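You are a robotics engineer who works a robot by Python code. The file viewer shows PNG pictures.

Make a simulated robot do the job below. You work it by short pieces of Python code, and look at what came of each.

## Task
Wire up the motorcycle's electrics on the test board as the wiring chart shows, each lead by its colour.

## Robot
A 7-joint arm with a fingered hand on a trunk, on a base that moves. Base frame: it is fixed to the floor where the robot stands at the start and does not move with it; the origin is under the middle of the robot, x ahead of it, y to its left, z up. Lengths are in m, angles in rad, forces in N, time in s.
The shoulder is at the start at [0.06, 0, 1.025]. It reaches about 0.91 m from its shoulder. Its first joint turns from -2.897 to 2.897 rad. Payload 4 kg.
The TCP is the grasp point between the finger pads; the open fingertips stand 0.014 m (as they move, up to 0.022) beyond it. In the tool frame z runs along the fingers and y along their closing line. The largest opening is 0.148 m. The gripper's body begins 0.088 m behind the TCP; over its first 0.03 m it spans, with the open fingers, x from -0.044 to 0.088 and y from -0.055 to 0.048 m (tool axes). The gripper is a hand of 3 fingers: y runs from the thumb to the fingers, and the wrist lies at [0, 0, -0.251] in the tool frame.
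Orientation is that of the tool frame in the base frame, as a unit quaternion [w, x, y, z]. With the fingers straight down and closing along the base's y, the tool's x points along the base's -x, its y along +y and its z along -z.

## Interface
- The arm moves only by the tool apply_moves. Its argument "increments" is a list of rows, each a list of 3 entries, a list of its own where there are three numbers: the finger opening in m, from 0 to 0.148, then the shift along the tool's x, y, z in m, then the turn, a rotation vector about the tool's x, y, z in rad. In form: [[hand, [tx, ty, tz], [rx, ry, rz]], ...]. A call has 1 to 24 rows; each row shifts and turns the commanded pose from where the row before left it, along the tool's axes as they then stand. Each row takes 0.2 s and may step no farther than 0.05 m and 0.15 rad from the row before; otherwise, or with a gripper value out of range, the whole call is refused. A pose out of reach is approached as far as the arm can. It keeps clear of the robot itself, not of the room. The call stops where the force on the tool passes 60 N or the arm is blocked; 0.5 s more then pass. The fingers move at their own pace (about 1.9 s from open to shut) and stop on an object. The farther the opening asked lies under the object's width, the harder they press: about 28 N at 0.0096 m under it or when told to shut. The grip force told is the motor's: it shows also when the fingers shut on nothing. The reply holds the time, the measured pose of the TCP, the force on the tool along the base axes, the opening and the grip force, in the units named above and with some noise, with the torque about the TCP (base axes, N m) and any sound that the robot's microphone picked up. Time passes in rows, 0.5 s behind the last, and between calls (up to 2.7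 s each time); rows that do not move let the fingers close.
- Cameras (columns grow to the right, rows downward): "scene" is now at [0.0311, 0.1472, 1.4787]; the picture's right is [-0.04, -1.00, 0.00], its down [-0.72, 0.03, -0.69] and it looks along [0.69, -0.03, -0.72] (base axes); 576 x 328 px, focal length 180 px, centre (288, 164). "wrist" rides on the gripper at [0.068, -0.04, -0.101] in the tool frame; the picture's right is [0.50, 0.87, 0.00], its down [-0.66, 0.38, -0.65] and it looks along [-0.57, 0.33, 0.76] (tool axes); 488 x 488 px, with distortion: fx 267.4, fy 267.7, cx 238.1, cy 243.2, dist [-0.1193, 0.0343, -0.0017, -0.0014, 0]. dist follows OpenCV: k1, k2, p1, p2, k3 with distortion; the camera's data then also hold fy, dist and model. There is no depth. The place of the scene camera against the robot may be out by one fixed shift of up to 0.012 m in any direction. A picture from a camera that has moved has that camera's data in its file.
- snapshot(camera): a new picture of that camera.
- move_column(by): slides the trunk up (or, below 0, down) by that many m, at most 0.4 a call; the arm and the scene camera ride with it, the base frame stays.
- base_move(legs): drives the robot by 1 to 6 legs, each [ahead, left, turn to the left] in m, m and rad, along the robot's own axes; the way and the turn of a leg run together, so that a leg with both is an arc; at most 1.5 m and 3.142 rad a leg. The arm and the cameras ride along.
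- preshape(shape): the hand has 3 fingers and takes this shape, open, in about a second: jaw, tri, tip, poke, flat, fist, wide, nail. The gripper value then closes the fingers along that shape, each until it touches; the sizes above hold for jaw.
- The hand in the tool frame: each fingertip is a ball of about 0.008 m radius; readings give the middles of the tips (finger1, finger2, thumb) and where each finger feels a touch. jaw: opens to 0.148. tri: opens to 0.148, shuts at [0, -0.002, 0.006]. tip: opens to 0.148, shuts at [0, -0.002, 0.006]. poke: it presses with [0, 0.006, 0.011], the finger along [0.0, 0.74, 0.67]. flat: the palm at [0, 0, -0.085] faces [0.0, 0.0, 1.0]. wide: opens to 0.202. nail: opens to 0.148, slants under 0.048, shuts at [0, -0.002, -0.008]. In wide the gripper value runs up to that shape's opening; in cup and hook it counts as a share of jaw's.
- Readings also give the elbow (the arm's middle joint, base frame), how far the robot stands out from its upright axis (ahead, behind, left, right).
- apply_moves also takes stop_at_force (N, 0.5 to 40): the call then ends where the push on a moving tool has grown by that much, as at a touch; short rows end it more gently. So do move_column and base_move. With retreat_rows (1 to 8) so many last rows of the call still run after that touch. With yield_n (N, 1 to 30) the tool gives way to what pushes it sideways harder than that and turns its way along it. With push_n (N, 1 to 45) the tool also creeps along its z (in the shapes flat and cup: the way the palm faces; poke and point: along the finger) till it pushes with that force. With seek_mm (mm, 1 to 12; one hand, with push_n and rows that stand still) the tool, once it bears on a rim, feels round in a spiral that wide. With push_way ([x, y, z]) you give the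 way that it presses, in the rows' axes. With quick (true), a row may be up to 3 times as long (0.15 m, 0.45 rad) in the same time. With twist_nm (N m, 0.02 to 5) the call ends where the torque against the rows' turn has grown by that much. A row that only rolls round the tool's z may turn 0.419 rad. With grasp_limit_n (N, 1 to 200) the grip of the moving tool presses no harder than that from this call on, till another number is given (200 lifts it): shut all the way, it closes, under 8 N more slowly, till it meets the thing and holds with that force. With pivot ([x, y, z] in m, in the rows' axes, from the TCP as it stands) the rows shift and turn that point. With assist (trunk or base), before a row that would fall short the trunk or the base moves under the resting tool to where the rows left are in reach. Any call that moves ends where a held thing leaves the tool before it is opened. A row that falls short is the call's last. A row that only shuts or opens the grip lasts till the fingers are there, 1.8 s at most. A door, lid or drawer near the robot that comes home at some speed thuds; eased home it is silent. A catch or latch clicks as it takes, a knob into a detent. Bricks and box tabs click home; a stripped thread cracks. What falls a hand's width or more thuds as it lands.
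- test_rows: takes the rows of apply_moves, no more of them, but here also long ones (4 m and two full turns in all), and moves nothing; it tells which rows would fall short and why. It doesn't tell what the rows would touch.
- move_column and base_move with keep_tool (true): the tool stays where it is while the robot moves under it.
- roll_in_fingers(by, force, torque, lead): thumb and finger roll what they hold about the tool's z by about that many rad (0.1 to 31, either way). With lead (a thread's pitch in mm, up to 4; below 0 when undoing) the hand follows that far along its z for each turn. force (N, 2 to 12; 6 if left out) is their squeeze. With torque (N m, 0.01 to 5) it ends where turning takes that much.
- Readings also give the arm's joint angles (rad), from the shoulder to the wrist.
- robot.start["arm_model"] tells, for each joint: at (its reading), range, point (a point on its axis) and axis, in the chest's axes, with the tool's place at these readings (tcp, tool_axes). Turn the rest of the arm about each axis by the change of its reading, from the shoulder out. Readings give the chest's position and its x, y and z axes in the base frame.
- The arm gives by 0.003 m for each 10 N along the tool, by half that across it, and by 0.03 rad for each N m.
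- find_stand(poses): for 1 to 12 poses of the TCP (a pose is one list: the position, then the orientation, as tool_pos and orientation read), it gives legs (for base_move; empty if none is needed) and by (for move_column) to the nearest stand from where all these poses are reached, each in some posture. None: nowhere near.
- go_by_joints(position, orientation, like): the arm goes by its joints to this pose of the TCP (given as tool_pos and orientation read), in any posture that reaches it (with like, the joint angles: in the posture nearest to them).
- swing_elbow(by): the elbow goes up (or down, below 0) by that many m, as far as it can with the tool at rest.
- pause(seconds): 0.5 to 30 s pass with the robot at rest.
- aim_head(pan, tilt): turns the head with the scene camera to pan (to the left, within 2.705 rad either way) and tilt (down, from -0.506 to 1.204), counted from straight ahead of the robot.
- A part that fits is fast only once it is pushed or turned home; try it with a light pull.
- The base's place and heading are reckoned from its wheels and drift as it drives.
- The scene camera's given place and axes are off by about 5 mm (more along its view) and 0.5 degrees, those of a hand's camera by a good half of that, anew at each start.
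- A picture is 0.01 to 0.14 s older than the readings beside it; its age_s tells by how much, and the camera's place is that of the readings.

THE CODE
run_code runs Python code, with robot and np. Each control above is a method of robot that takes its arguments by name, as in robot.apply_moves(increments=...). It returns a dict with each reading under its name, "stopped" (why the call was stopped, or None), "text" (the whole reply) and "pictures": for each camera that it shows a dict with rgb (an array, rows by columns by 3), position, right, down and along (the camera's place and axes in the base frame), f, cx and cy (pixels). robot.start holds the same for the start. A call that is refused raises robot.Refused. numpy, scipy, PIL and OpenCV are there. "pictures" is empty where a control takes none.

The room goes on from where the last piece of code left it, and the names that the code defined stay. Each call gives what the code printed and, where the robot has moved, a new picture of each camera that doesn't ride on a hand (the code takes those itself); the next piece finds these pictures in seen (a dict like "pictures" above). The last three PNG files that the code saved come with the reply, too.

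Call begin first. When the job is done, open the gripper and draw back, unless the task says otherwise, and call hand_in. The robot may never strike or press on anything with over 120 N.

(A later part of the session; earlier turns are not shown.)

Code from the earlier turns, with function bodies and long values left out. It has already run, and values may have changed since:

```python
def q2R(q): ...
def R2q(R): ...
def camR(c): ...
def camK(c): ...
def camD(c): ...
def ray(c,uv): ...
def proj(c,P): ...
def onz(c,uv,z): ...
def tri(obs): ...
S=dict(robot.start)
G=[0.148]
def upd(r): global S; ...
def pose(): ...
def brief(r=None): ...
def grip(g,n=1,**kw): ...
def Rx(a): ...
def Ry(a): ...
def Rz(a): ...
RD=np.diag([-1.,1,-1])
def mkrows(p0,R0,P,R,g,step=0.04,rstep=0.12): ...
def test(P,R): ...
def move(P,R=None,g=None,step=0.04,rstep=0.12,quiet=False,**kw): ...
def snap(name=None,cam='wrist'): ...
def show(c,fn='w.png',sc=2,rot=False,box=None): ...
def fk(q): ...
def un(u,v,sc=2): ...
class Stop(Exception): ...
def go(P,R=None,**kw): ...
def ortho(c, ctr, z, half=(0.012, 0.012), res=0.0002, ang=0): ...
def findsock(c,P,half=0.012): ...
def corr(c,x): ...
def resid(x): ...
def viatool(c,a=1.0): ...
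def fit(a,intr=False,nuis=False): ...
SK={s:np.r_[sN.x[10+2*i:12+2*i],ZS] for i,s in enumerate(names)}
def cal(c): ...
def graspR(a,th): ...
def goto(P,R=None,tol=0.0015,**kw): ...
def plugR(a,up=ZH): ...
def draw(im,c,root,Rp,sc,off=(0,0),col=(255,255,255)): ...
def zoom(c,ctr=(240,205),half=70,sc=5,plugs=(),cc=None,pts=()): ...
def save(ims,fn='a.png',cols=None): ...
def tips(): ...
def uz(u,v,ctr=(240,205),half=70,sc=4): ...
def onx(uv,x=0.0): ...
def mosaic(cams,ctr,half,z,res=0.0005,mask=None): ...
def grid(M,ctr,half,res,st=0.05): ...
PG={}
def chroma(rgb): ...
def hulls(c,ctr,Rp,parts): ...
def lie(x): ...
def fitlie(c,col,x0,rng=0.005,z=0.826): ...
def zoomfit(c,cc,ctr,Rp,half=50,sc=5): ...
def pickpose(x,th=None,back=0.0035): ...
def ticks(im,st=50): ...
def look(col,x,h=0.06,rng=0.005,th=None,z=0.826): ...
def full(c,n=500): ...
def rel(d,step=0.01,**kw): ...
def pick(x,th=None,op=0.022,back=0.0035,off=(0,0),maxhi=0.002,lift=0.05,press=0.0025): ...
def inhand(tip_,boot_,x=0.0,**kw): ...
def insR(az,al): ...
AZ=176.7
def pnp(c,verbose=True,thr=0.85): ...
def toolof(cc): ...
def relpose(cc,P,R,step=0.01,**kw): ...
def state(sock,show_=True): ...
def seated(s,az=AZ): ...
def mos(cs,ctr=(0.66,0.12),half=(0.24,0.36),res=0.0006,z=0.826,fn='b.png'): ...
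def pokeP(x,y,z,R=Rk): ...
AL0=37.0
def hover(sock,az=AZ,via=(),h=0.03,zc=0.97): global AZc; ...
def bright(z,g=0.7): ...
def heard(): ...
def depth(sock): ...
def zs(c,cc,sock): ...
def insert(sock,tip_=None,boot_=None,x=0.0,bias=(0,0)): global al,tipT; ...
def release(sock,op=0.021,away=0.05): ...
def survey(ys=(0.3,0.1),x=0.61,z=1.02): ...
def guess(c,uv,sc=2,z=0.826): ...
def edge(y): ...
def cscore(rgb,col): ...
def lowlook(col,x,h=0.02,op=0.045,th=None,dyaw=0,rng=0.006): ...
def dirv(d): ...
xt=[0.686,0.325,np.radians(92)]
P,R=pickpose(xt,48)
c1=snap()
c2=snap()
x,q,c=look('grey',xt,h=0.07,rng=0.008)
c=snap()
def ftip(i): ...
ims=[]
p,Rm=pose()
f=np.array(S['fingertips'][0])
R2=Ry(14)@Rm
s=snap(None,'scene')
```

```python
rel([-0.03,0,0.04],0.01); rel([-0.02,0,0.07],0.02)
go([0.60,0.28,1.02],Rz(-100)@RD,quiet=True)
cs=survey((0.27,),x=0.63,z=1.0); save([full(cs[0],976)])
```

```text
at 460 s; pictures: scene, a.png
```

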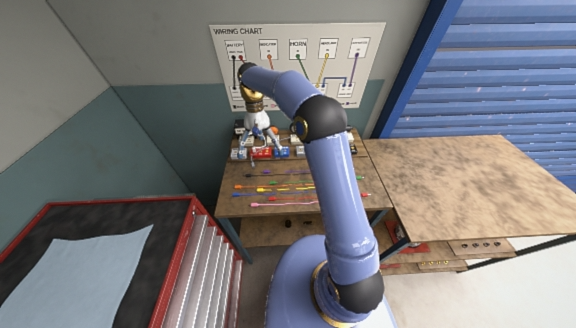

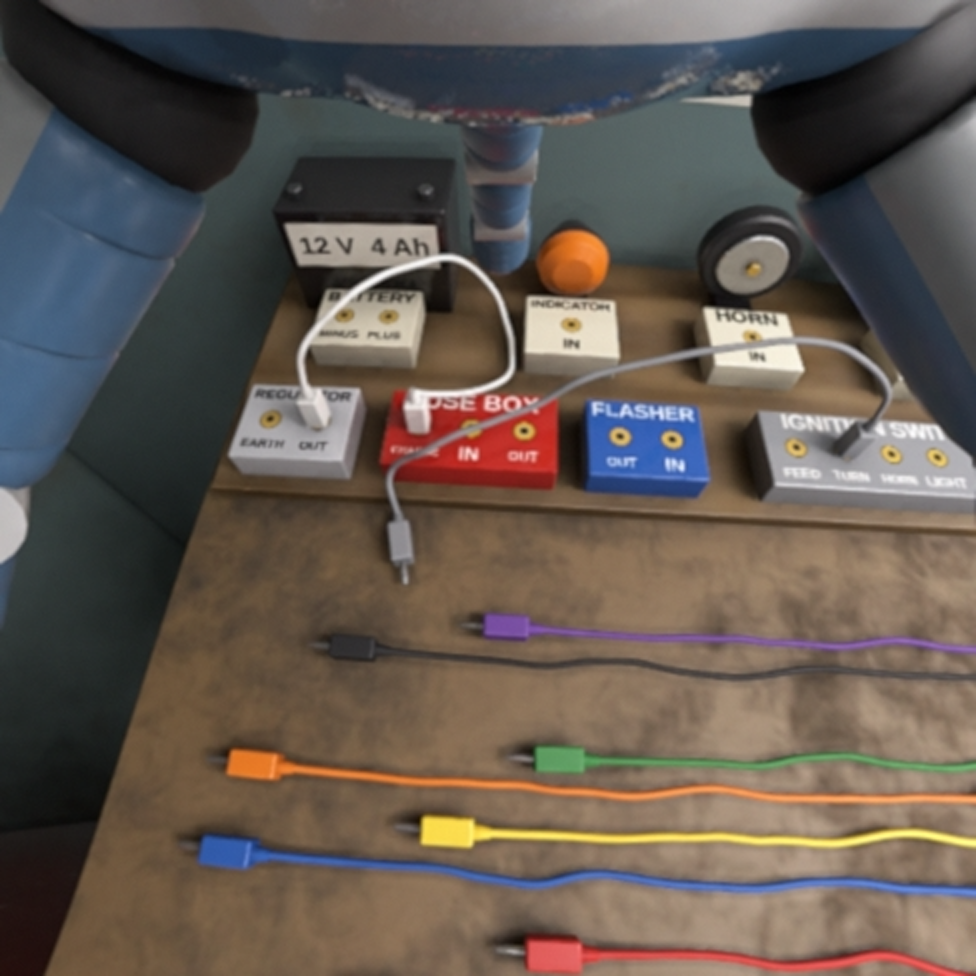

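```python
c=cs[0]
x,q=fitlie(c,'grey',guess(c,(400,541))+[np.radians(-170)]); print(x,np.degrees(x[2]),q,edge(x[1])-x[0]); PG['greyL']=x
xr=[x[0],x[1],x[2]+np.pi]
P,R=pickpose(xr)
go([0.62,0.30,1.0],Rz(40)@RD,g=0.1); print(S['joint angles'])
print(test(P+[0,0,0.07],R))
goto(P+[0,0,0.07],R,tol=0.004); print(S['joint angles'])
c=snap(); x,q=fitlie(c,'grey',x); print(x,np.degrees(x[2]),q); PG['greyL']=x
save([zoomfit(c,cal(c),*lie(x),half=56),full(c,560)])
```

```text
[np.float64(0.6989205117585615), np.float64(0.324544291023596), np.float64(-2.9477437880206567)] -168.89327813948964 0.8972137671445933 0.02603023812452354
move [0.62 0.3  1.  ] err 0.0018 0.003 F [-0.4, -0.2, -0.5] w 0.101 0.0 stop None
[-0.14, 0.506, 0.496, 1.391, -0.243, 1.306, -1.627]
every row is in reach
fingertips at the last pose, as now bent (base frame): [[0.687, 0.271, 0.885], [0.668, 0.369, 0.886], [0.738, 0.332, 0.947]]
[-0.485, 0.436, 0.089, 2.011, -1.756, 0.29, -1.127]
[np.float64(0.697709813470623), np.float64(0.32531942824818727), np.float64(-2.951720321440388)] -169.12111672153296 0.9156666322953186
at 466 s; pictures: scene, a.png
```

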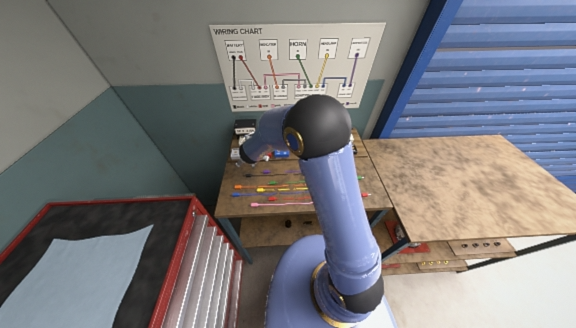

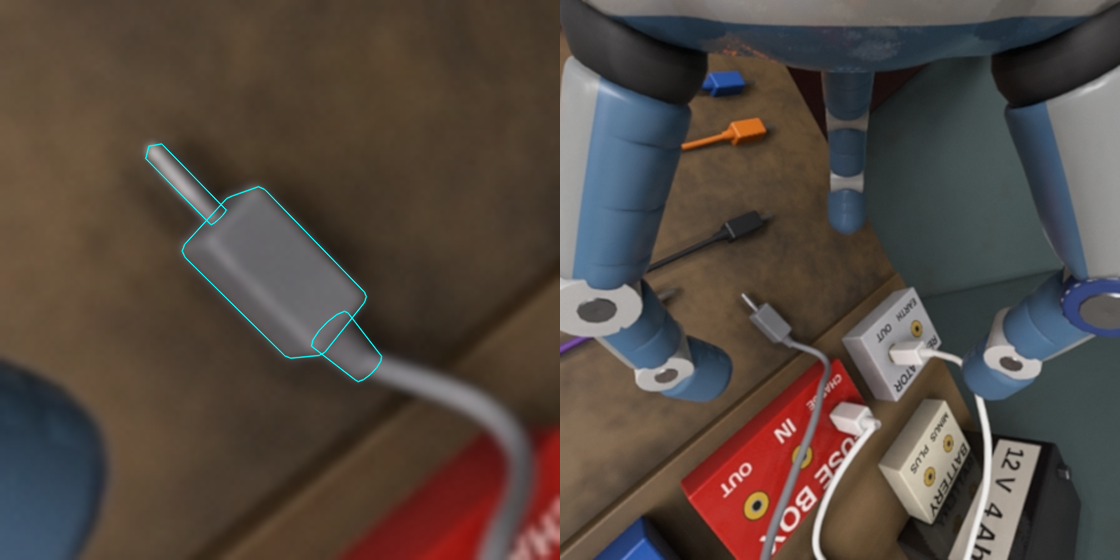

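```python
xr=[x[0],x[1],x[2]+np.pi]
xt=[0.677,0.333,np.radians(99-180)]; Pt,Rt=pickpose(xt,45,0.002)
GF=12; c1,c2=pick(xr,back=0.002,lift=0.025); GF=22
print(test(Pt+[0,0,0.02],Rt))
goto(Pt+[0,0,0.02],Rt,step=0.01,rstep=0.1); tips(); c3=snap()
save([zoom(c2,sc=4),full(c3,560)])
```

```text
down: off [-0.0015 -0.0002 -0.0002] touch [[0.013, 0.0124, 0.0145], [-0.0126, 0.0118, 0.0152], None] True
pressed [-1.2, 0.0, 7.7]
w 0.0066 ff 11.8 tips [[0.0119, 0.004, 0.0041], [-0.0116, 0.004, 0.005], [0.0003, -0.006, 0.0042]] touch [[0.006, 0.0044, 0.0046], [-0.0055, 0.0037, 0.0046], [0.0006, -0.0034, 0.0089]] F [0.0, 0.5, 3.3]
w 0.0066 ff 12.2 tips [[0.0111, 0.0044, 0.0046], [-0.0106, 0.0052, 0.0043], [0.0, -0.0044, 0.0043]] touch [[0.0066, 0.0054, 0.0047], [-0.0058, 0.005, 0.0056], [-0.0002, 0.0001, 0.007]] F [-0.3, 1.1, 0.3]
w 0.0049 ff 12.2 tips [[0.0111, 0.0044, 0.0046], [-0.0106, 0.0052, 0.0043], [0.0, -0.0044, 0.0043]] touch [[0.0068, 0.0049, 0.0053], [-0.0058, 0.0049, 0.0052], [0.0001, 0.0006, 0.0078]] F [0.3, -0.4, -0.1]
every row is in reach
fingertips at the last pose, as now bent (base frame): [[0.666, 0.335, 0.853], [0.688, 0.339, 0.853], [0.678, 0.331, 0.86]]
w 0.0046 ff 11.8 tips [[0.0111, 0.0044, 0.0046], [-0.0106, 0.0052, 0.0043], [0.0, -0.0044, 0.0043]] touch [[0.0054, 0.005, 0.0056], [-0.0065, 0.0047, 0.0046], [0.0, 0.0011, 0.0071]] F [-0.6, -0.1, 0.0]
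at 485 s; pictures: scene, a.png
```

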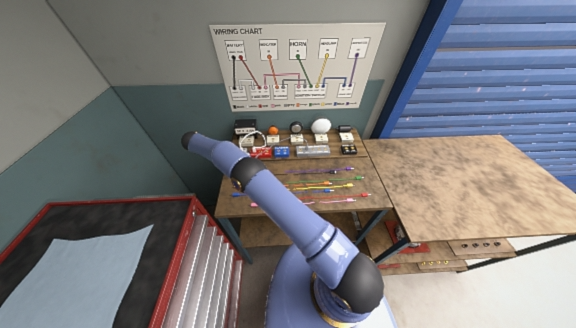

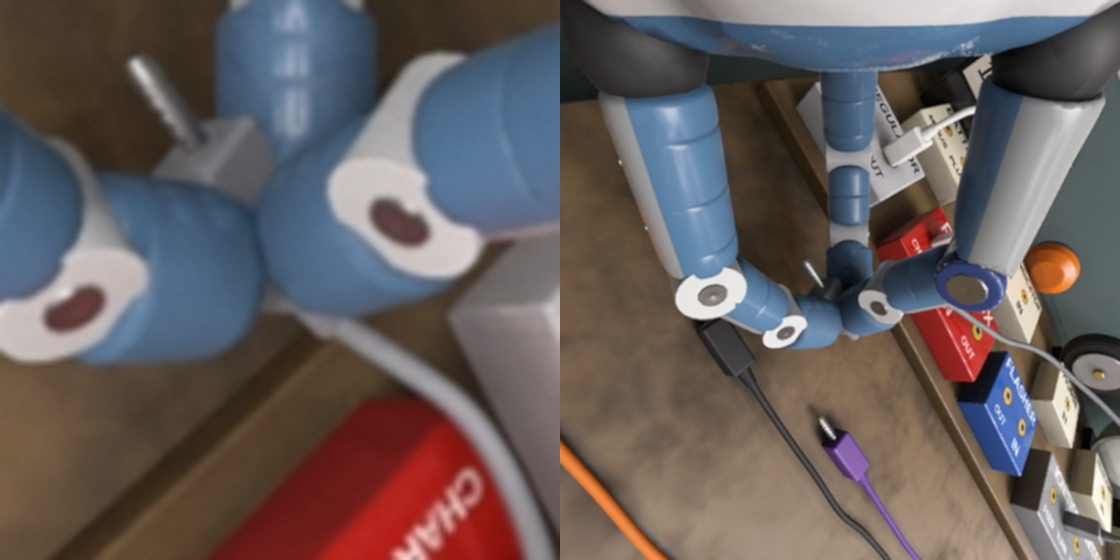

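```python
rel([0,0,-0.026],0.002,stop_at_force=2.5); tips(); print(pose()[0]-Pt)
grip(0.024); rel([0,0,0.03],0.006); c1=snap()
rel([-0.02,-0.02,0.08],0.02); grip(0.1)
go([0.63,0.32,1.0],Rz(-60)@RD,quiet=True); go([0.64,0.32,0.98],Rz(-150)@RD,quiet=True)
x,q,c=look('grey',[0.677,0.333,np.radians(99)],h=0.07,rng=0.008); print(edge(x[1])-x[0])
save([full(c1,560),full(c,560),zoomfit(c,cal(c),*lie(x),half=56)])
```

```text
w 0.0049 ff 11.7 tips [[0.0111, 0.0044, 0.0046], [-0.0106, 0.0052, 0.0043], [0.0, -0.0044, 0.0043]] touch [[0.0063, 0.0047, 0.0047], [-0.006, 0.0046, 0.0045], [-0.0002, 0.0011, 0.0075]] F [-0.3, -0.1, 1.3]
[ 0.0001  0.0004 -0.0016]
fit grey [0.6781 0.3329] yaw 98.5 q 0.65
0.047366602387162615
at 502 s; pictures: scene, a.png
```

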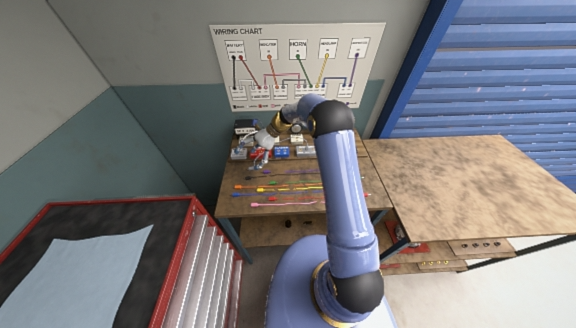

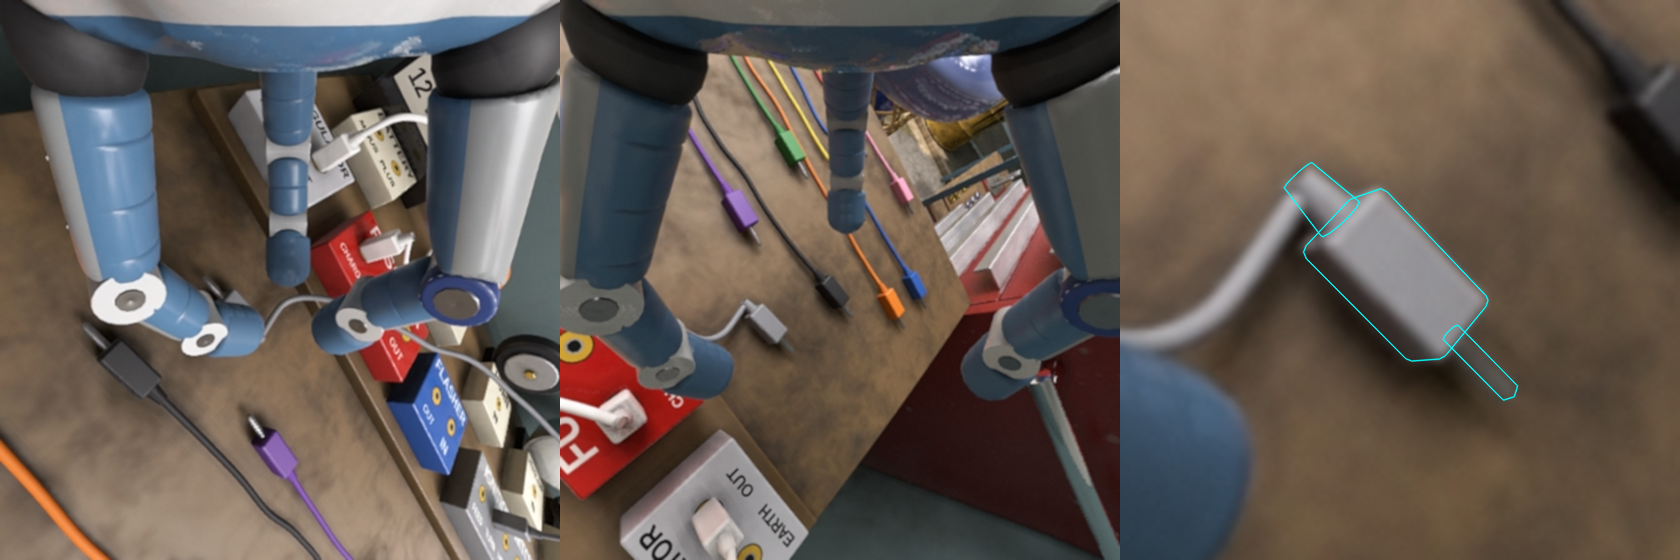

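```python
def pick(x,th=None,op=0.022,back=0.0035,off=(0,0),maxhi=0.002,lift=0.05,press=0.0025,sweep=0.0):
    P,R=pickpose(x,th,back); P=P+[off[0],off[1],0]; a=lie(x)[1][:,0]
    grip(op,grasp_limit_n=12); grip(op,3)
    goto(P+[0,0,0.016]+a*sweep,R,step=0.015)
    if sweep:
        r=upd(robot.apply_moves(increments=mkrows(*pose(),P+[0,0,0.002]+a*sweep,R,op,0.002),stop_at_force=3))
        if not r['stopped']: upd(robot.apply_moves(increments=mkrows(*pose(),P+[0,0,0.001],R,op,0.002),stop_at_force=3))
    r=upd(robot.apply_moves(increments=mkrows(*pose(),P+[0,0,-0.004],R,op,0.002),stop_at_force=3))
    dz=pose()[0]-P; print('down: off',dz,'touch',S.get('touch'),S['stopped'] is not None)
    c1=snap()
    if dz[2]>maxhi: 
        save([zoom(c1,sc=4),full(c1,560)]); raise Stop('stopped high')
    rel([0,0,-press],0.0015)
    grip(0.010,1,grasp_limit_n=12); grip(0.0,2)
    if S.get('touch') is None or any(t is None for t in S['touch']):
        tips(); save([zoom(c1,sc=4),zoom(snap(),sc=4)]); raise Stop('not all fingers touch')
    rel([0,0,0.02],0.005)
    grip(0.0,4,grasp_limit_n=GF)
    rel([0,0,lift-0.02]); tips()
    c2=snap('held'); return c1,c2
c1,c2=pick(x,lift=0.05,back=0.002,sweep=0.007)
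save([bright(zoom(c1,sc=4)),bright(zoom(c2,sc=4)),full(c2,560)])
```

```text
down: off [-0.0015  0.0073  0.0091] touch [[0.049, 0.03, -0.0362], None, None] True
Traceback (most recent call last):
  File "code67", line 22, in <module>
    c1,c2=pick(x,lift=0.05,back=0.002,sweep=0.007)
          ~~~~^^^^^^^^^^^^^^^^^^^^^^^^^^^^^^^^^^^^
  File "code67", line 13, in pick
    save([zoom(c1,sc=4),full(c1,560)]); raise Stop('stopped high')
                                        ^^^^^^^^^^^^^^^^^^^^^^^^^^
Stop: stopped high
at 510 s; pictures: scene, a.png
```

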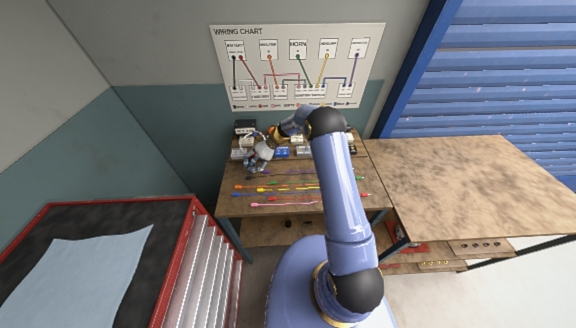

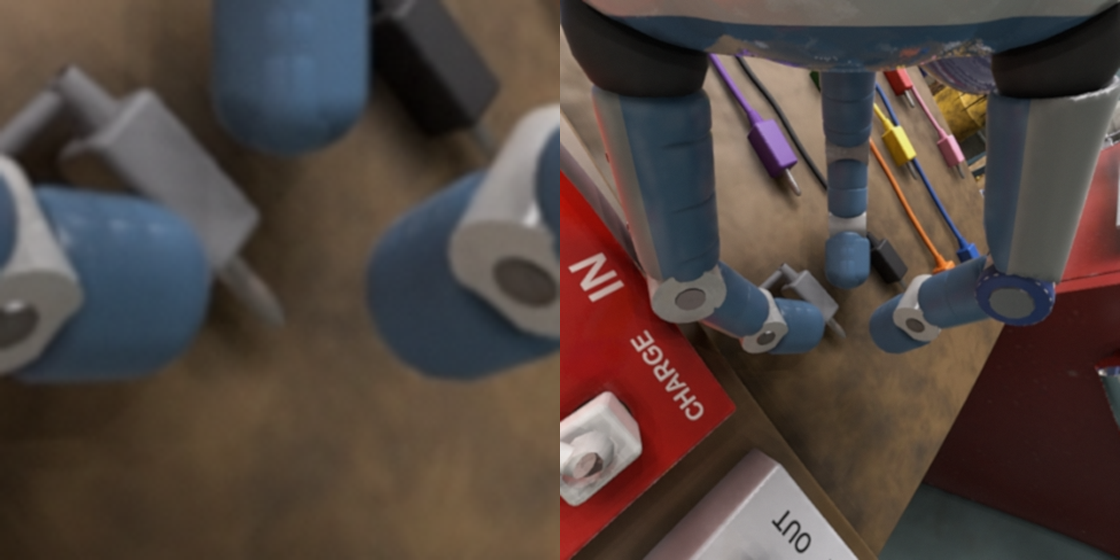

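```python
rel([0,0,0.004],0.002)
xx=[x[0],x[1],np.radians(92)]; P,R=pickpose(xx,44,0.002)
move(P+[-0.001,0.003,0.0105],R,step=0.002,rstep=0.04)
r=move(P+[-0.007,0.003,0.006],R,step=0.001,stop_at_force=3)
r=move(P+[-0.007,0.001,-0.004],R,step=0.002,stop_at_force=3); print(pose()[0]-P); tips()
c1=snap(); save([bright(zoom(c1,sc=4)),full(c1,560)])
```

```text
move [0.6772 0.3328 0.8508] err 0.0023 0.009 F [0.2, -0.7, -0.3] w 0.0218 0.0 stop None
move [0.6712 0.3328 0.8463] err 0.0006 0.005 F [-0.4, -0.7, 0.3] w 0.0218 0.1 stop None
move [0.6712 0.3308 0.8363] err 0.0026 0.005 F [-0.2, 1.1, 1.3] w 0.0222 0.1 stop stopped in row 6: the force on the tool changed by as much as was asked; the commanded pose now lies on the row's line, as far along as the tool got
[-0.0071  0.0004 -0.0014]
w 0.0222 ff 0.1 tips [[0.0154, 0.0091, 0.0059], [-0.0166, 0.0092, 0.0055], [0.0006, -0.0189, 0.0064]] touch [[0.0132, 0.0116, 0.0151], [-0.0114, 0.0119, 0.0153], None] F [-0.2, 1.1, 1.3]
at 516 s; pictures: scene, a.png
```

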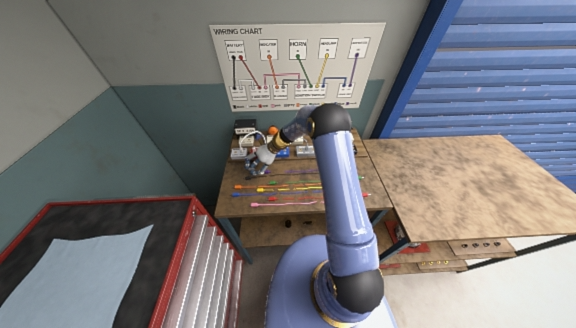

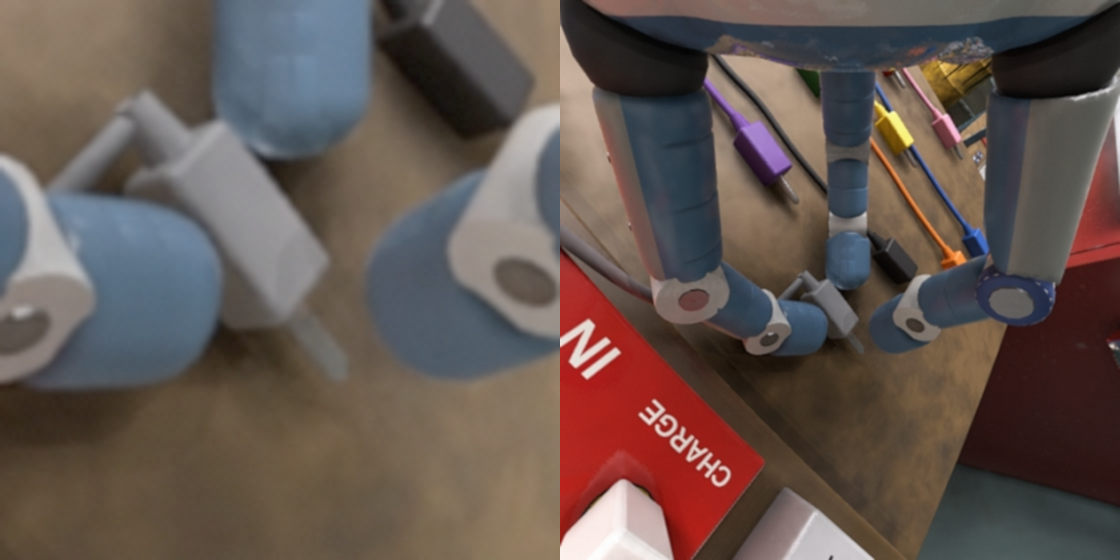

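```python
def closelift(lift=0.05,press=0.0025):
    rel([0,0,-press],0.0015)
    grip(0.010,1,grasp_limit_n=12); grip(0.0,2)
    if S.get('touch') is None or any(t is None for t in S['touch']):
        tips(); save([zoom(snap(),sc=4)]); raise Stop('not all fingers touch')
    rel([0,0,0.02],0.005)
    grip(0.0,4,grasp_limit_n=GF)
    rel([0,0,lift-0.02]); tips(); return snap('held')
c2=closelift(); save([bright(zoom(c2,sc=4)),full(c2,560)],'b.png')
p,Rm=pose()
c=hover('flin',via=[([0.65,0.30,0.95],Rm),([0.65,0.22,0.96],insR(AZ,AL0))],zc=0.95)
```

```text
w 0.0084 ff 21.9 tips [[0.0107, 0.0027, 0.0054], [-0.0105, 0.0027, 0.0051], [-0.0001, -0.0033, 0.0009]] touch [[0.0067, 0.0024, 0.0044], [-0.005, 0.0025, 0.0052], [-0.0015, 0.0006, 0.0061]] F [-1.1, 0.4, 0.3]
w 0.0079 ff 22.0 tips [[0.0122, 0.0022, 0.0045], [-0.0105, 0.0006, 0.0049], [-0.0003, -0.0022, 0.0004]] touch [[0.0067, 0.0024, 0.0051], [-0.0049, 0.002, 0.0059], [-0.0004, 0.0022, 0.005]] F [0.1, 0.0, -1.1]
at 530 s; pictures: scene, b.png, a.png
```

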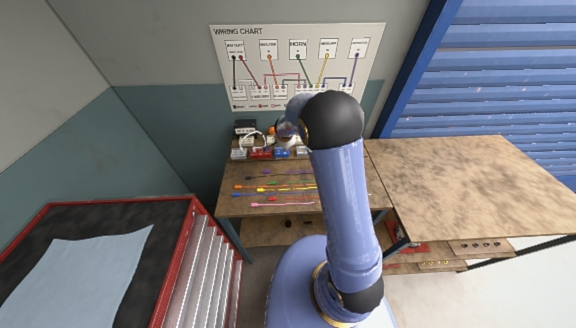

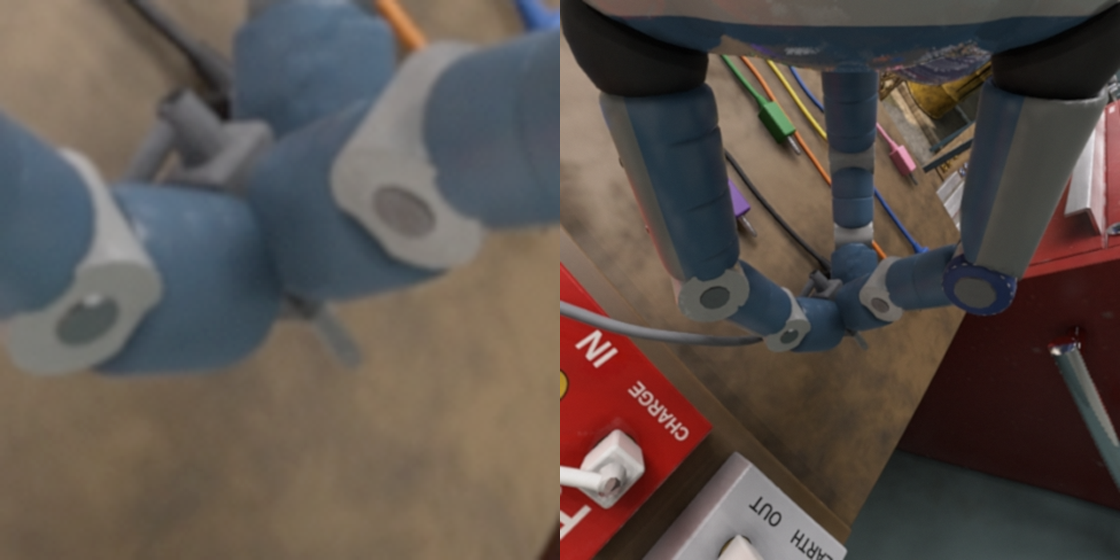

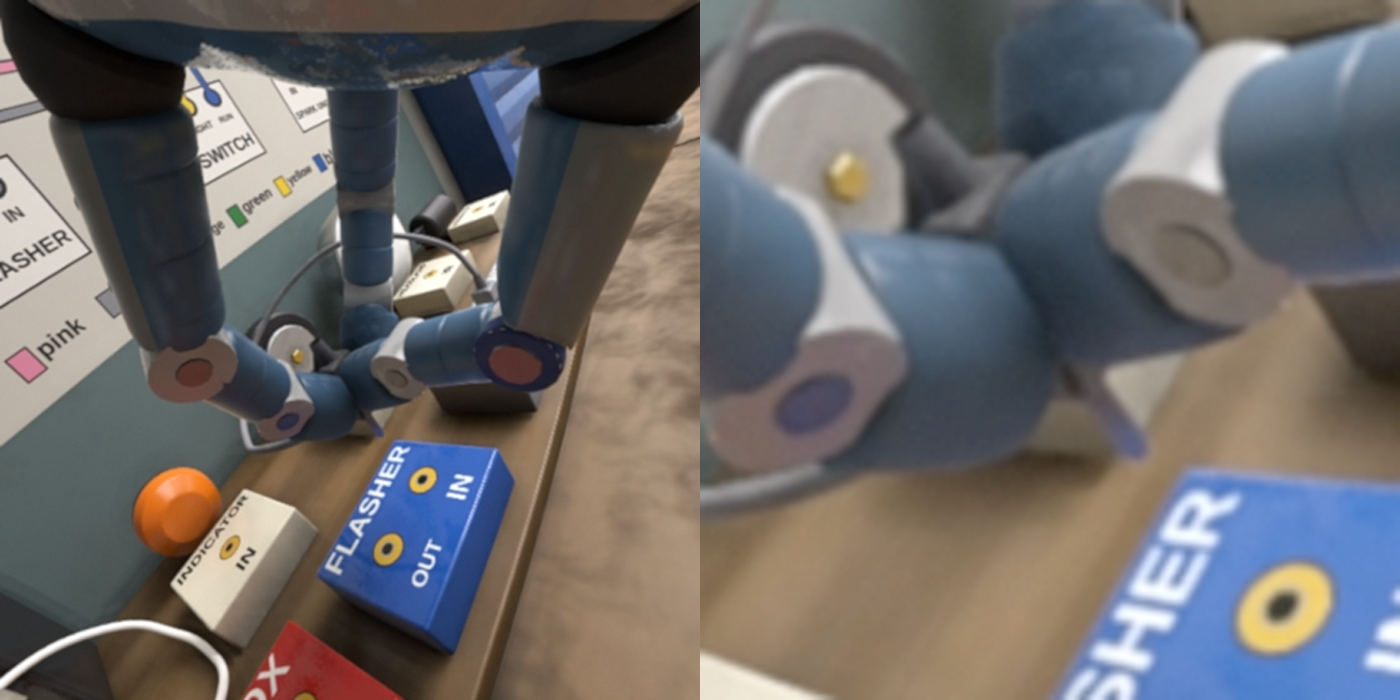

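```python
ims=insert('flin',(440,456),(207,127))
ims+=release('flin'); save(ims[1:],'b.png')
cs=survey((0.15,)); save([full(cs[0],976)])
```

```text
tip [ 0.     -0.0105  0.0344] len 0.0473 angle 34.7
start [1.  0.3 2.2] | 0.2:2.1 | 1.0:0.2
end [ 0.6 -0.6 -1. ] [0.3, 0.4, 0.2]
w 0.007 ff 22.1 tips [[0.0105, -0.0011, 0.0026], [-0.0094, -0.0008, 0.0035], [0.0003, -0.0003, 0.0003]] touch [[0.0055, -0.0006, 0.0086], [-0.0061, 0.0005, 0.0104], None] F [0.3, 0.4, 0.2]
Traceback (most recent call last):
  File "code70", line 2, in <module>
    ims=insert('flin',(440,456),(207,127))
  File "code47", line 31, in insert
    save(ims); raise Stop('no snap')
               ^^^^^^^^^^^^^^^^^^^^^
Stop: no snap
at 537 s; pictures: scene, a.png
```

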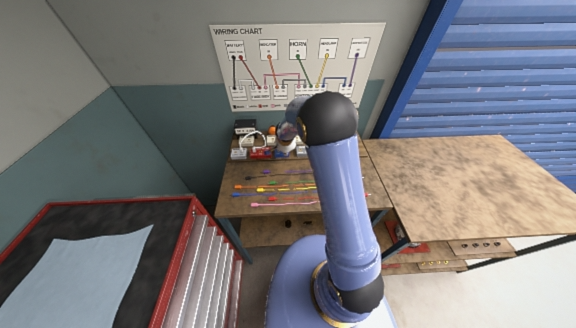

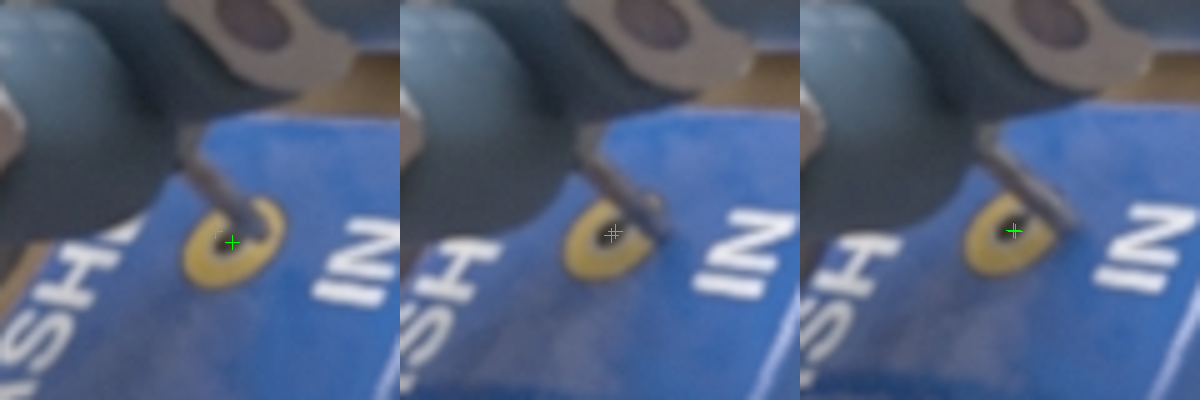

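```python
c=snap(); cc=pnp(c); tips()
save([bright(full(c,700)),bright(zoom(c,sc=5),0.55)])
```

```text
pnp ['ind', 'horn', 'flout', 'flin'] dx mm [ 0.   0.7 -0.9] res 0.86
w 0.007 ff 22.1 tips [[0.0105, -0.0011, 0.0026], [-0.0094, -0.0008, 0.0035], [0.0003, -0.0003, 0.0003]] touch [[0.0055, -0.0006, 0.0086], [-0.0061, 0.0005, 0.0104], None] F [0.3, 0.4, 0.2]
at 539 s; pictures: a.png
```

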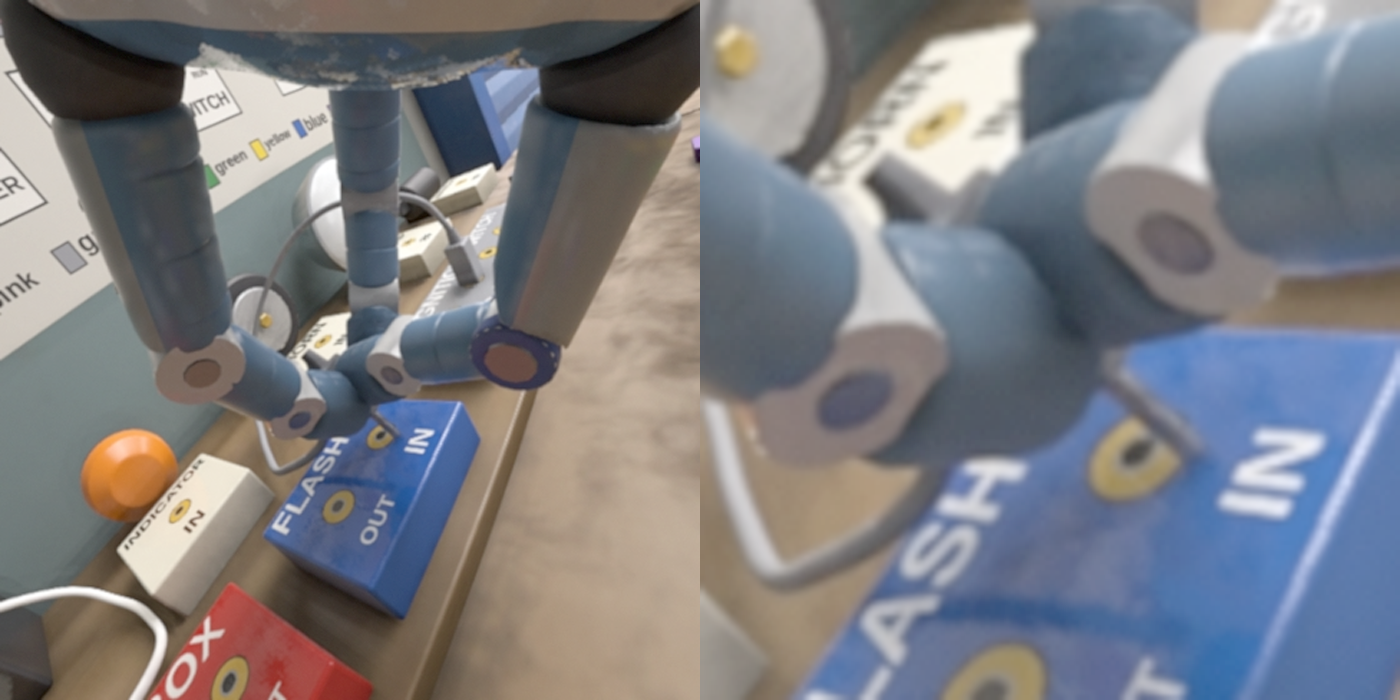

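```python
tipT,al=inhand((500,456),(178,165),sc=5)
p,Rm=toolof(cc); print(p+Rm@tipT-SK['flin'])
G[0]=0.0
Ri=insR(AZc,al-2); Pi=SK['flin']-Ri@tipT
rows=mkrows(p,Rm,p+[0,0,0.003],Rm,0.0,0.003)+mkrows(p+[0,0,0.003],Rm,Pi+[0,0,0.004],Ri,0.0,0.005,0.08)
upd(robot.apply_moves(increments=rows,grasp_limit_n=14)); tips(); print(S['stopped'])
c=snap(); cc=pnp(c); p,Rm=toolof(cc); print(p+Rm@tipT-SK['flin'])
save([bright(full(c,700)),bright(zoom(c,sc=5,cc=cc,pts=[SK['flin'],p+Rm@tipT]),0.55)])
```

```text
tip [ 0.     -0.0173  0.0281] len 0.0452 angle 57.1
[-0.0084 -0.0001  0.0003]
w 0.0052 ff 14.7 tips [[0.0105, -0.0007, 0.0042], [-0.0094, -0.0008, 0.0035], [0.0002, -0.0001, 0.001]] touch [[0.0046, -0.0006, 0.0091], [-0.0061, 0.0003, 0.0097], None] F [-0.1, 0.6, 0.2]
None
pnp ['ind', 'flout', 'flin'] dx mm [ 0.9 -0.1  0.1] res 0.08
[-0.0001  0.0007  0.0046]
at 543 s; pictures: scene, a.png
```

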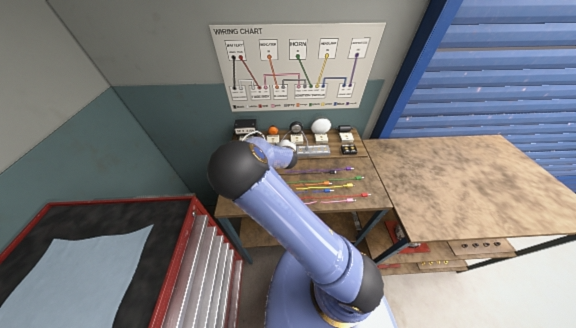

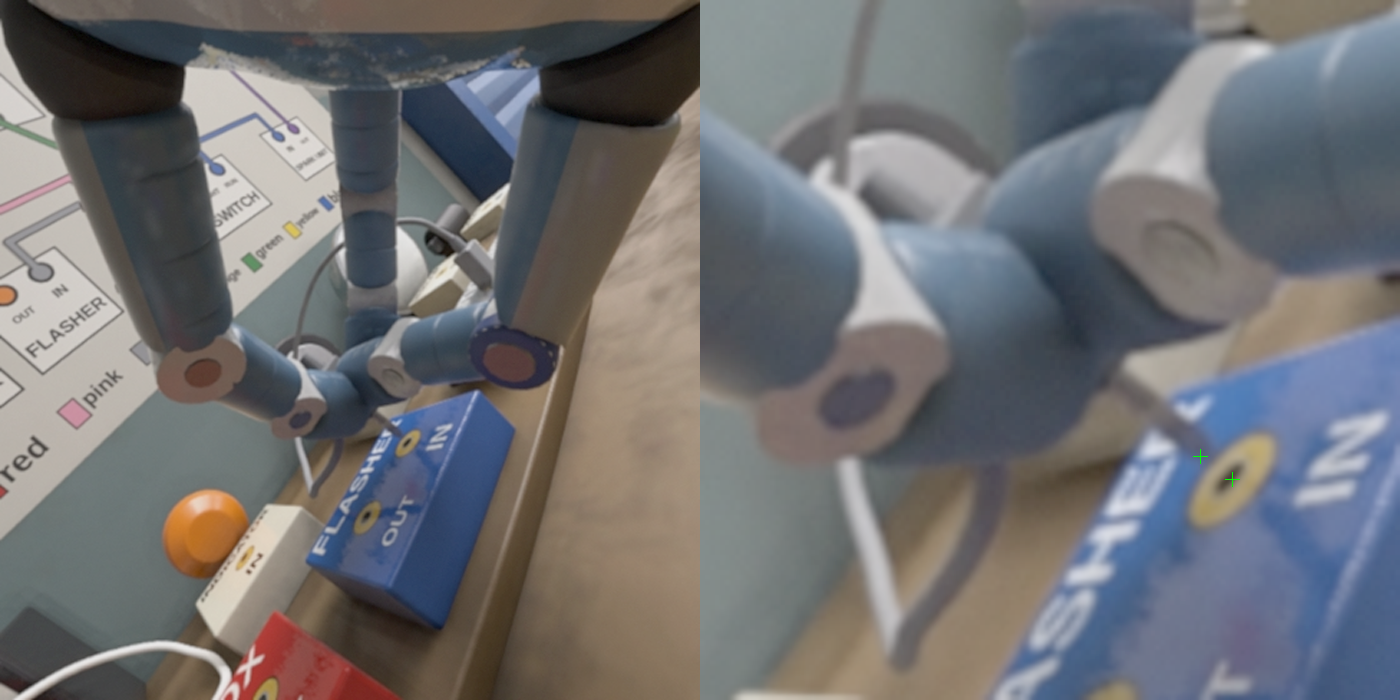

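```python
tipT,al=inhand((512,447),(168,175),sc=5)
e=p+Rm@tipT-SK['flin']; print(e)
rel([-e[0],-e[1],-e[2]+0.002],0.002)
e,c,cc=depth('flin'); ims=[zs(c,cc,'flin')]; print(e)
rel([-e[0],-e[1],-e[2]-0.003],0.001,stop_at_force=2.5); e,c,cc=depth('flin'); ims.append(zs(c,cc,'flin')); print(e,S['stopped']); tips()
save(ims)
```

```text
tip [ 0.     -0.0184  0.0252] len 0.0449 angle 64.7
[-0.0031  0.0008  0.0053]
[ 0.0008 -0.0007  0.0012]
[ 0.0004 -0.0004  0.0005] stopped in row 4: the force on the tool changed by as much as was asked; the commanded pose now lies on the row's line, as far along as the tool got
w 0.0049 ff 14.1 tips [[0.0088, -0.0011, 0.0043], [-0.0091, -0.0007, 0.0039], [0.0002, -0.0001, 0.001]] touch [[0.0051, 0.0006, 0.0081], [-0.0059, -0.0005, 0.0092], None] F [0.0, 1.3, -0.4]
at 545 s; pictures: scene, a.png
```

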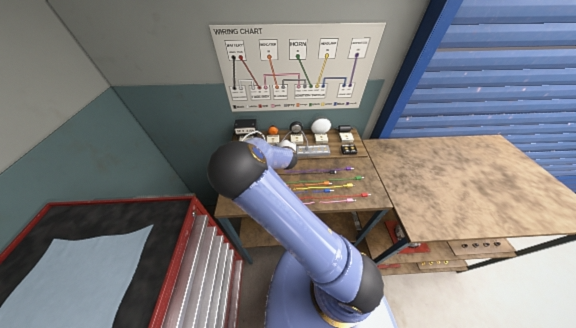

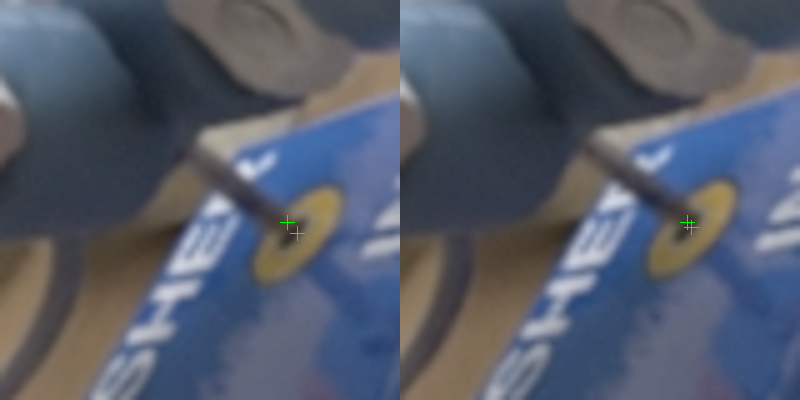

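```python
ims=[]
for i in range(4):
    rel([-0.0004*min(i,2),0.0003*(i==0),-0.0016],0.001); e,c,cc=depth('flin'); ims.append(zs(c,cc,'flin')); print(np.round(e*1000,1),S['stopped'],heard()); tips()
    if S['force'][2]>4.5: break
save(ims)
```

```text
[ 0.1 -0.  -1.1] None []
w 0.0001 ff 14.1 tips [[0.0074, 0.0034, 0.0061], [-0.0075, 0.003, 0.0069], [-0.0001, -0.0013, 0.0026]] touch None F [-0.5, -0.3, 1.0]
[ 0.5 -1.3 -2.7] None []
w 0.0001 ff 13.7 tips [[0.0074, 0.0034, 0.0061], [-0.0075, 0.003, 0.0069], [-0.0001, -0.0013, 0.0026]] touch None F [-0.2, 0.2, 0.6]
[-0.5 -1.1 -4.3] None []
w 0.0001 ff 14.2 tips [[0.0074, 0.0034, 0.0061], [-0.0075, 0.003, 0.0069], [-0.0001, -0.0013, 0.0026]] touch None F [-0.3, 0.0, -0.7]
[-1.6 -0.5 -5.6] None []
w 0.0001 ff 14.0 tips [[0.0074, 0.0034, 0.0061], [-0.0075, 0.003, 0.0069], [-0.0001, -0.0013, 0.0026]] touch None F [-0.3, -0.9, -0.6]
at 549 s; pictures: scene, a.png
```

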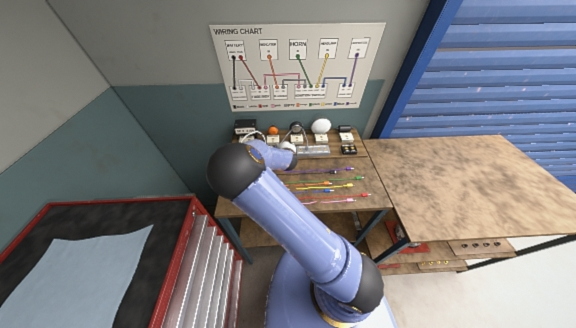

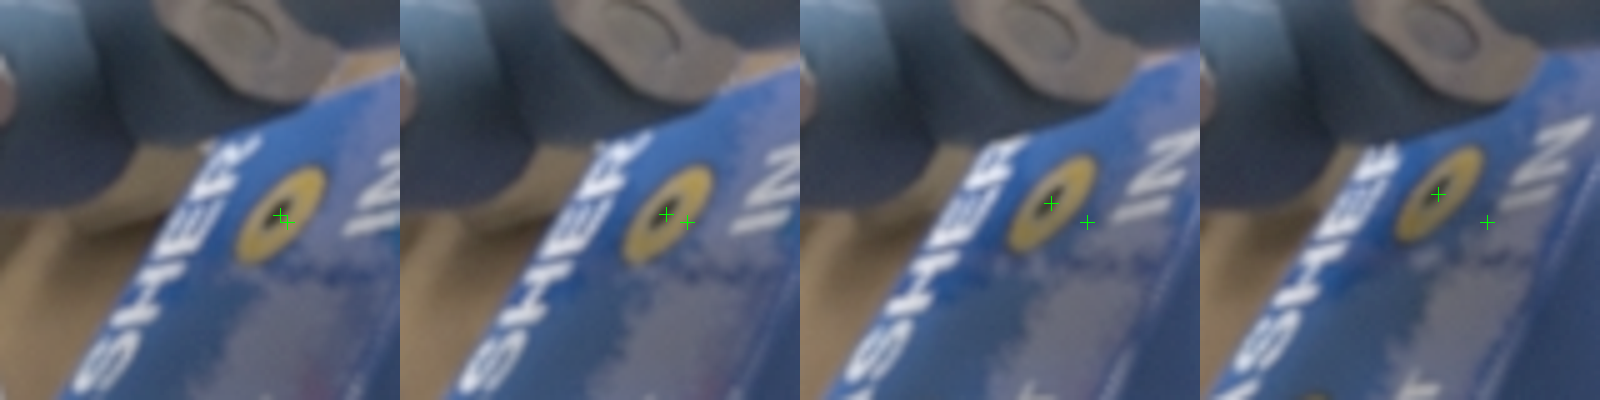

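```python
rel([-0.03,0,0.04],0.01); grip(0.08); c1=snap()
cs=survey((0.17,),x=0.67,z=1.02); save([full(c1,700),full(cs[0],700)])
```

```text
at 559 s; pictures: scene, a.png
```

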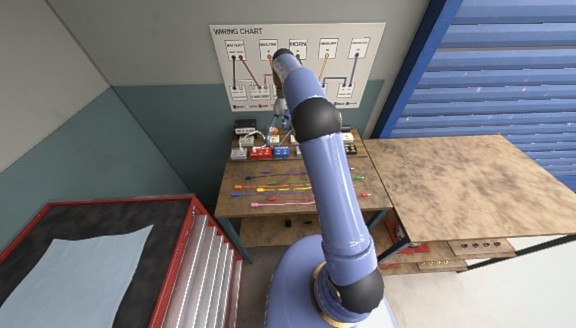

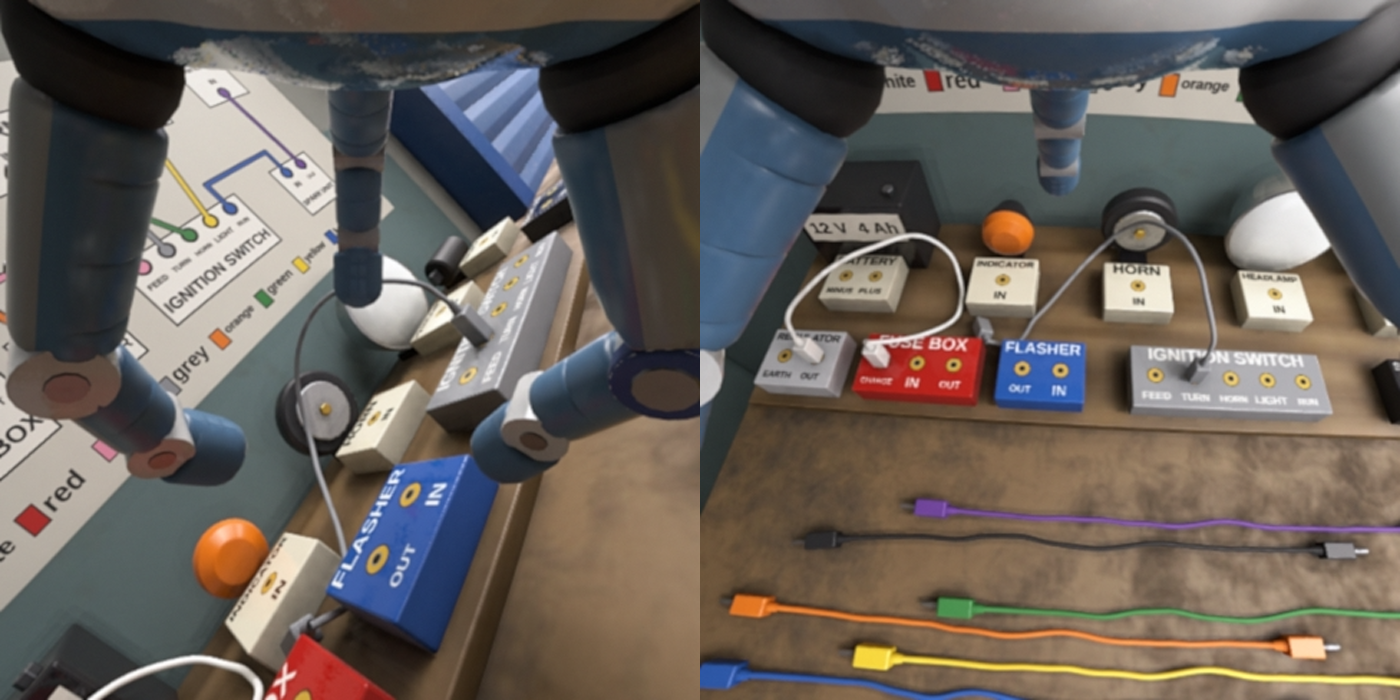

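```python
from scipy.interpolate import splprep, splev
def curve3d(ca,pa,cb,pb,sa,sb):
    def dens(p,s):
        p=np.array([un(u,v,s) for u,v in p]); t,_=splprep(p.T,s=0,k=min(3,len(p)-1)); return np.array(splev(np.linspace(0,1,200),t)).T
    B=dens(pb,sb); out=[]
    for u,v in pa:
        ua=un(u,v,sa); rs=[tri([(ca,ua),(cb,b)]) for b in B]; k=int(np.argmin([r[1][0] for r in rs])); out.append(rs[k][0]); print((u,v),k,rs[k][0],'%.4f'%rs[k][1][0])
    return np.array(out)
A=pnp(cs[0]); Bc=pnp(c1); s7=700/488
C3=curve3d(A,[(330,330),(345,307),(360,290),(380,268),(400,248),(425,230),(450,222)],Bc,[(343,550),(332,515),(320,480),(309,440),(303,400),(300,360),(305,325),(320,300),(335,290)],s7,s7)
print(tri([(A,un(290,341,s7)),(Bc,un(315,625,s7))]), onz(A,un(284,329,s7),0.838))
save([bright(zoom(cs[0],ctr=un(330,290,s7),half=70,sc=5))])
```

```text
pnp ['fout', 'flout', 'flin', 'feed'] dx mm [-0.2  0.2 -0.7] res 0.08
pnp ['ind', 'flout', 'flin', 'feed'] dx mm [-0.1  0.8  0.7] res 0.10
(330, 330) 2 [0.7919 0.192  0.8509] 0.0000
(345, 307) 11 [0.8231 0.1798 0.8409] 0.0000
(360, 290) 33 [0.8356 0.166  0.8503] 0.0000
(380, 268) 61 [0.8483 0.1479 0.8661] 0.0000
(400, 248) 83 [0.8604 0.1303 0.8791] 0.0000
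(425, 230) 109 [0.8643 0.1101 0.8972] 0.0000
(450, 222) 139 [0.849  0.095  0.9205] 0.0001
(array([0.7823, 0.2269, 0.8493]), [0.0007650031484314427, 0.0007650031484315164]) [0.8012 0.235  0.838 ]
at 559 s; pictures: a.png
```

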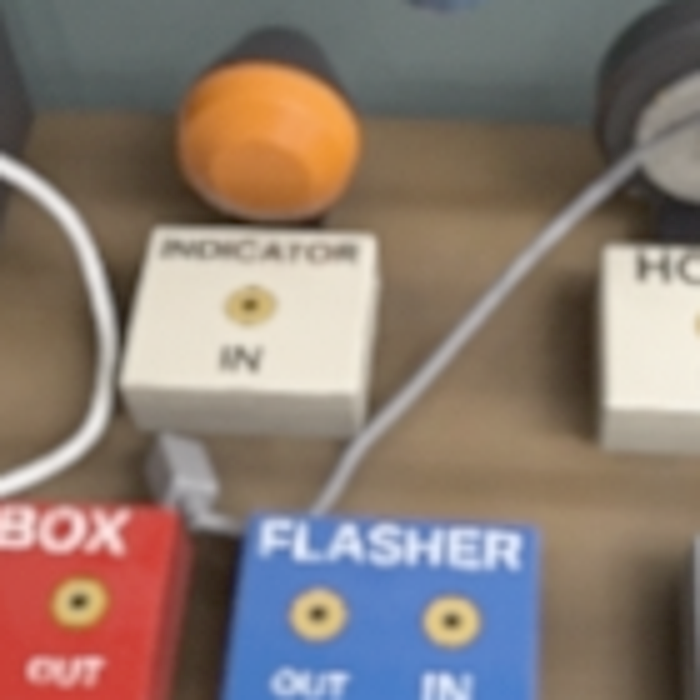

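```python
GF=12
def closelift(lift=0.05,press=0.003):
    rel([0,0,-press],0.0015)
    grip(0.010,1,grasp_limit_n=GF); grip(0.0,2)
    if S.get('touch') is None or any(t is None for t in S['touch']):
        tips(); save([zoom(snap(),sc=4)]); raise Stop('not all fingers touch')
    rel([0,0,0.02],0.005)
    rel([0,0,lift-0.02]); tips(); return snap('held')
def pick(x,th=None,op=0.022,back=0.003,off=(0,0),maxhi=0.002,lift=0.05,press=0.003):
    P,R=pickpose(x,th,back); P=P+[off[0],off[1],0]
    grip(op,grasp_limit_n=GF); grip(op,3)
    goto(P+[0,0,0.016],R,step=0.015)
    for k in range(3):
        r=upd(robot.apply_moves(increments=mkrows(*pose(),P+[0,0,-0.004],R,op,0.002),stop_at_force=3))
        if S.get('touch') is not None or not r['stopped']: break
    dz=pose()[0]-P; print('down: off',dz,'touch',S.get('touch'),S['stopped'] is not None)
    c1=snap()
    if dz[2]>maxhi: 
        save([zoom(c1,sc=4),full(c1,560)]); raise Stop('stopped high')
    return c1,closelift(lift,press)
go([0.60,-0.08,1.0],RD,g=0.1,quiet=True)
x,q,c=look('purple',[0.627,-0.121,np.radians(-88)]); i1=zoomfit(c,cal(c),*lie(x),half=56)
assert q>0.7
c1,c2=pick(x); save([i1,zoom(c1,sc=4),zoom(c2,sc=4)])
```

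```text
fit purple [ 0.626  -0.1216] yaw -90.5 q 0.88
down: off [-0.001   0.0008 -0.0033] touch [[0.0135, 0.0111, 0.015], [-0.0126, 0.0119, 0.014], None] False
w 0.0117 ff 11.7 tips [[0.0111, 0.0046, 0.0044], [-0.0112, 0.0038, 0.0044], [-0.0002, -0.0065, 0.0031]] touch [[0.0059, 0.0034, 0.0041], [-0.0059, 0.0054, 0.004], [0.0004, -0.0014, 0.0071]] F [-0.5, 0.2, -0.2]
at 575 s; pictures: scene, a.png
```

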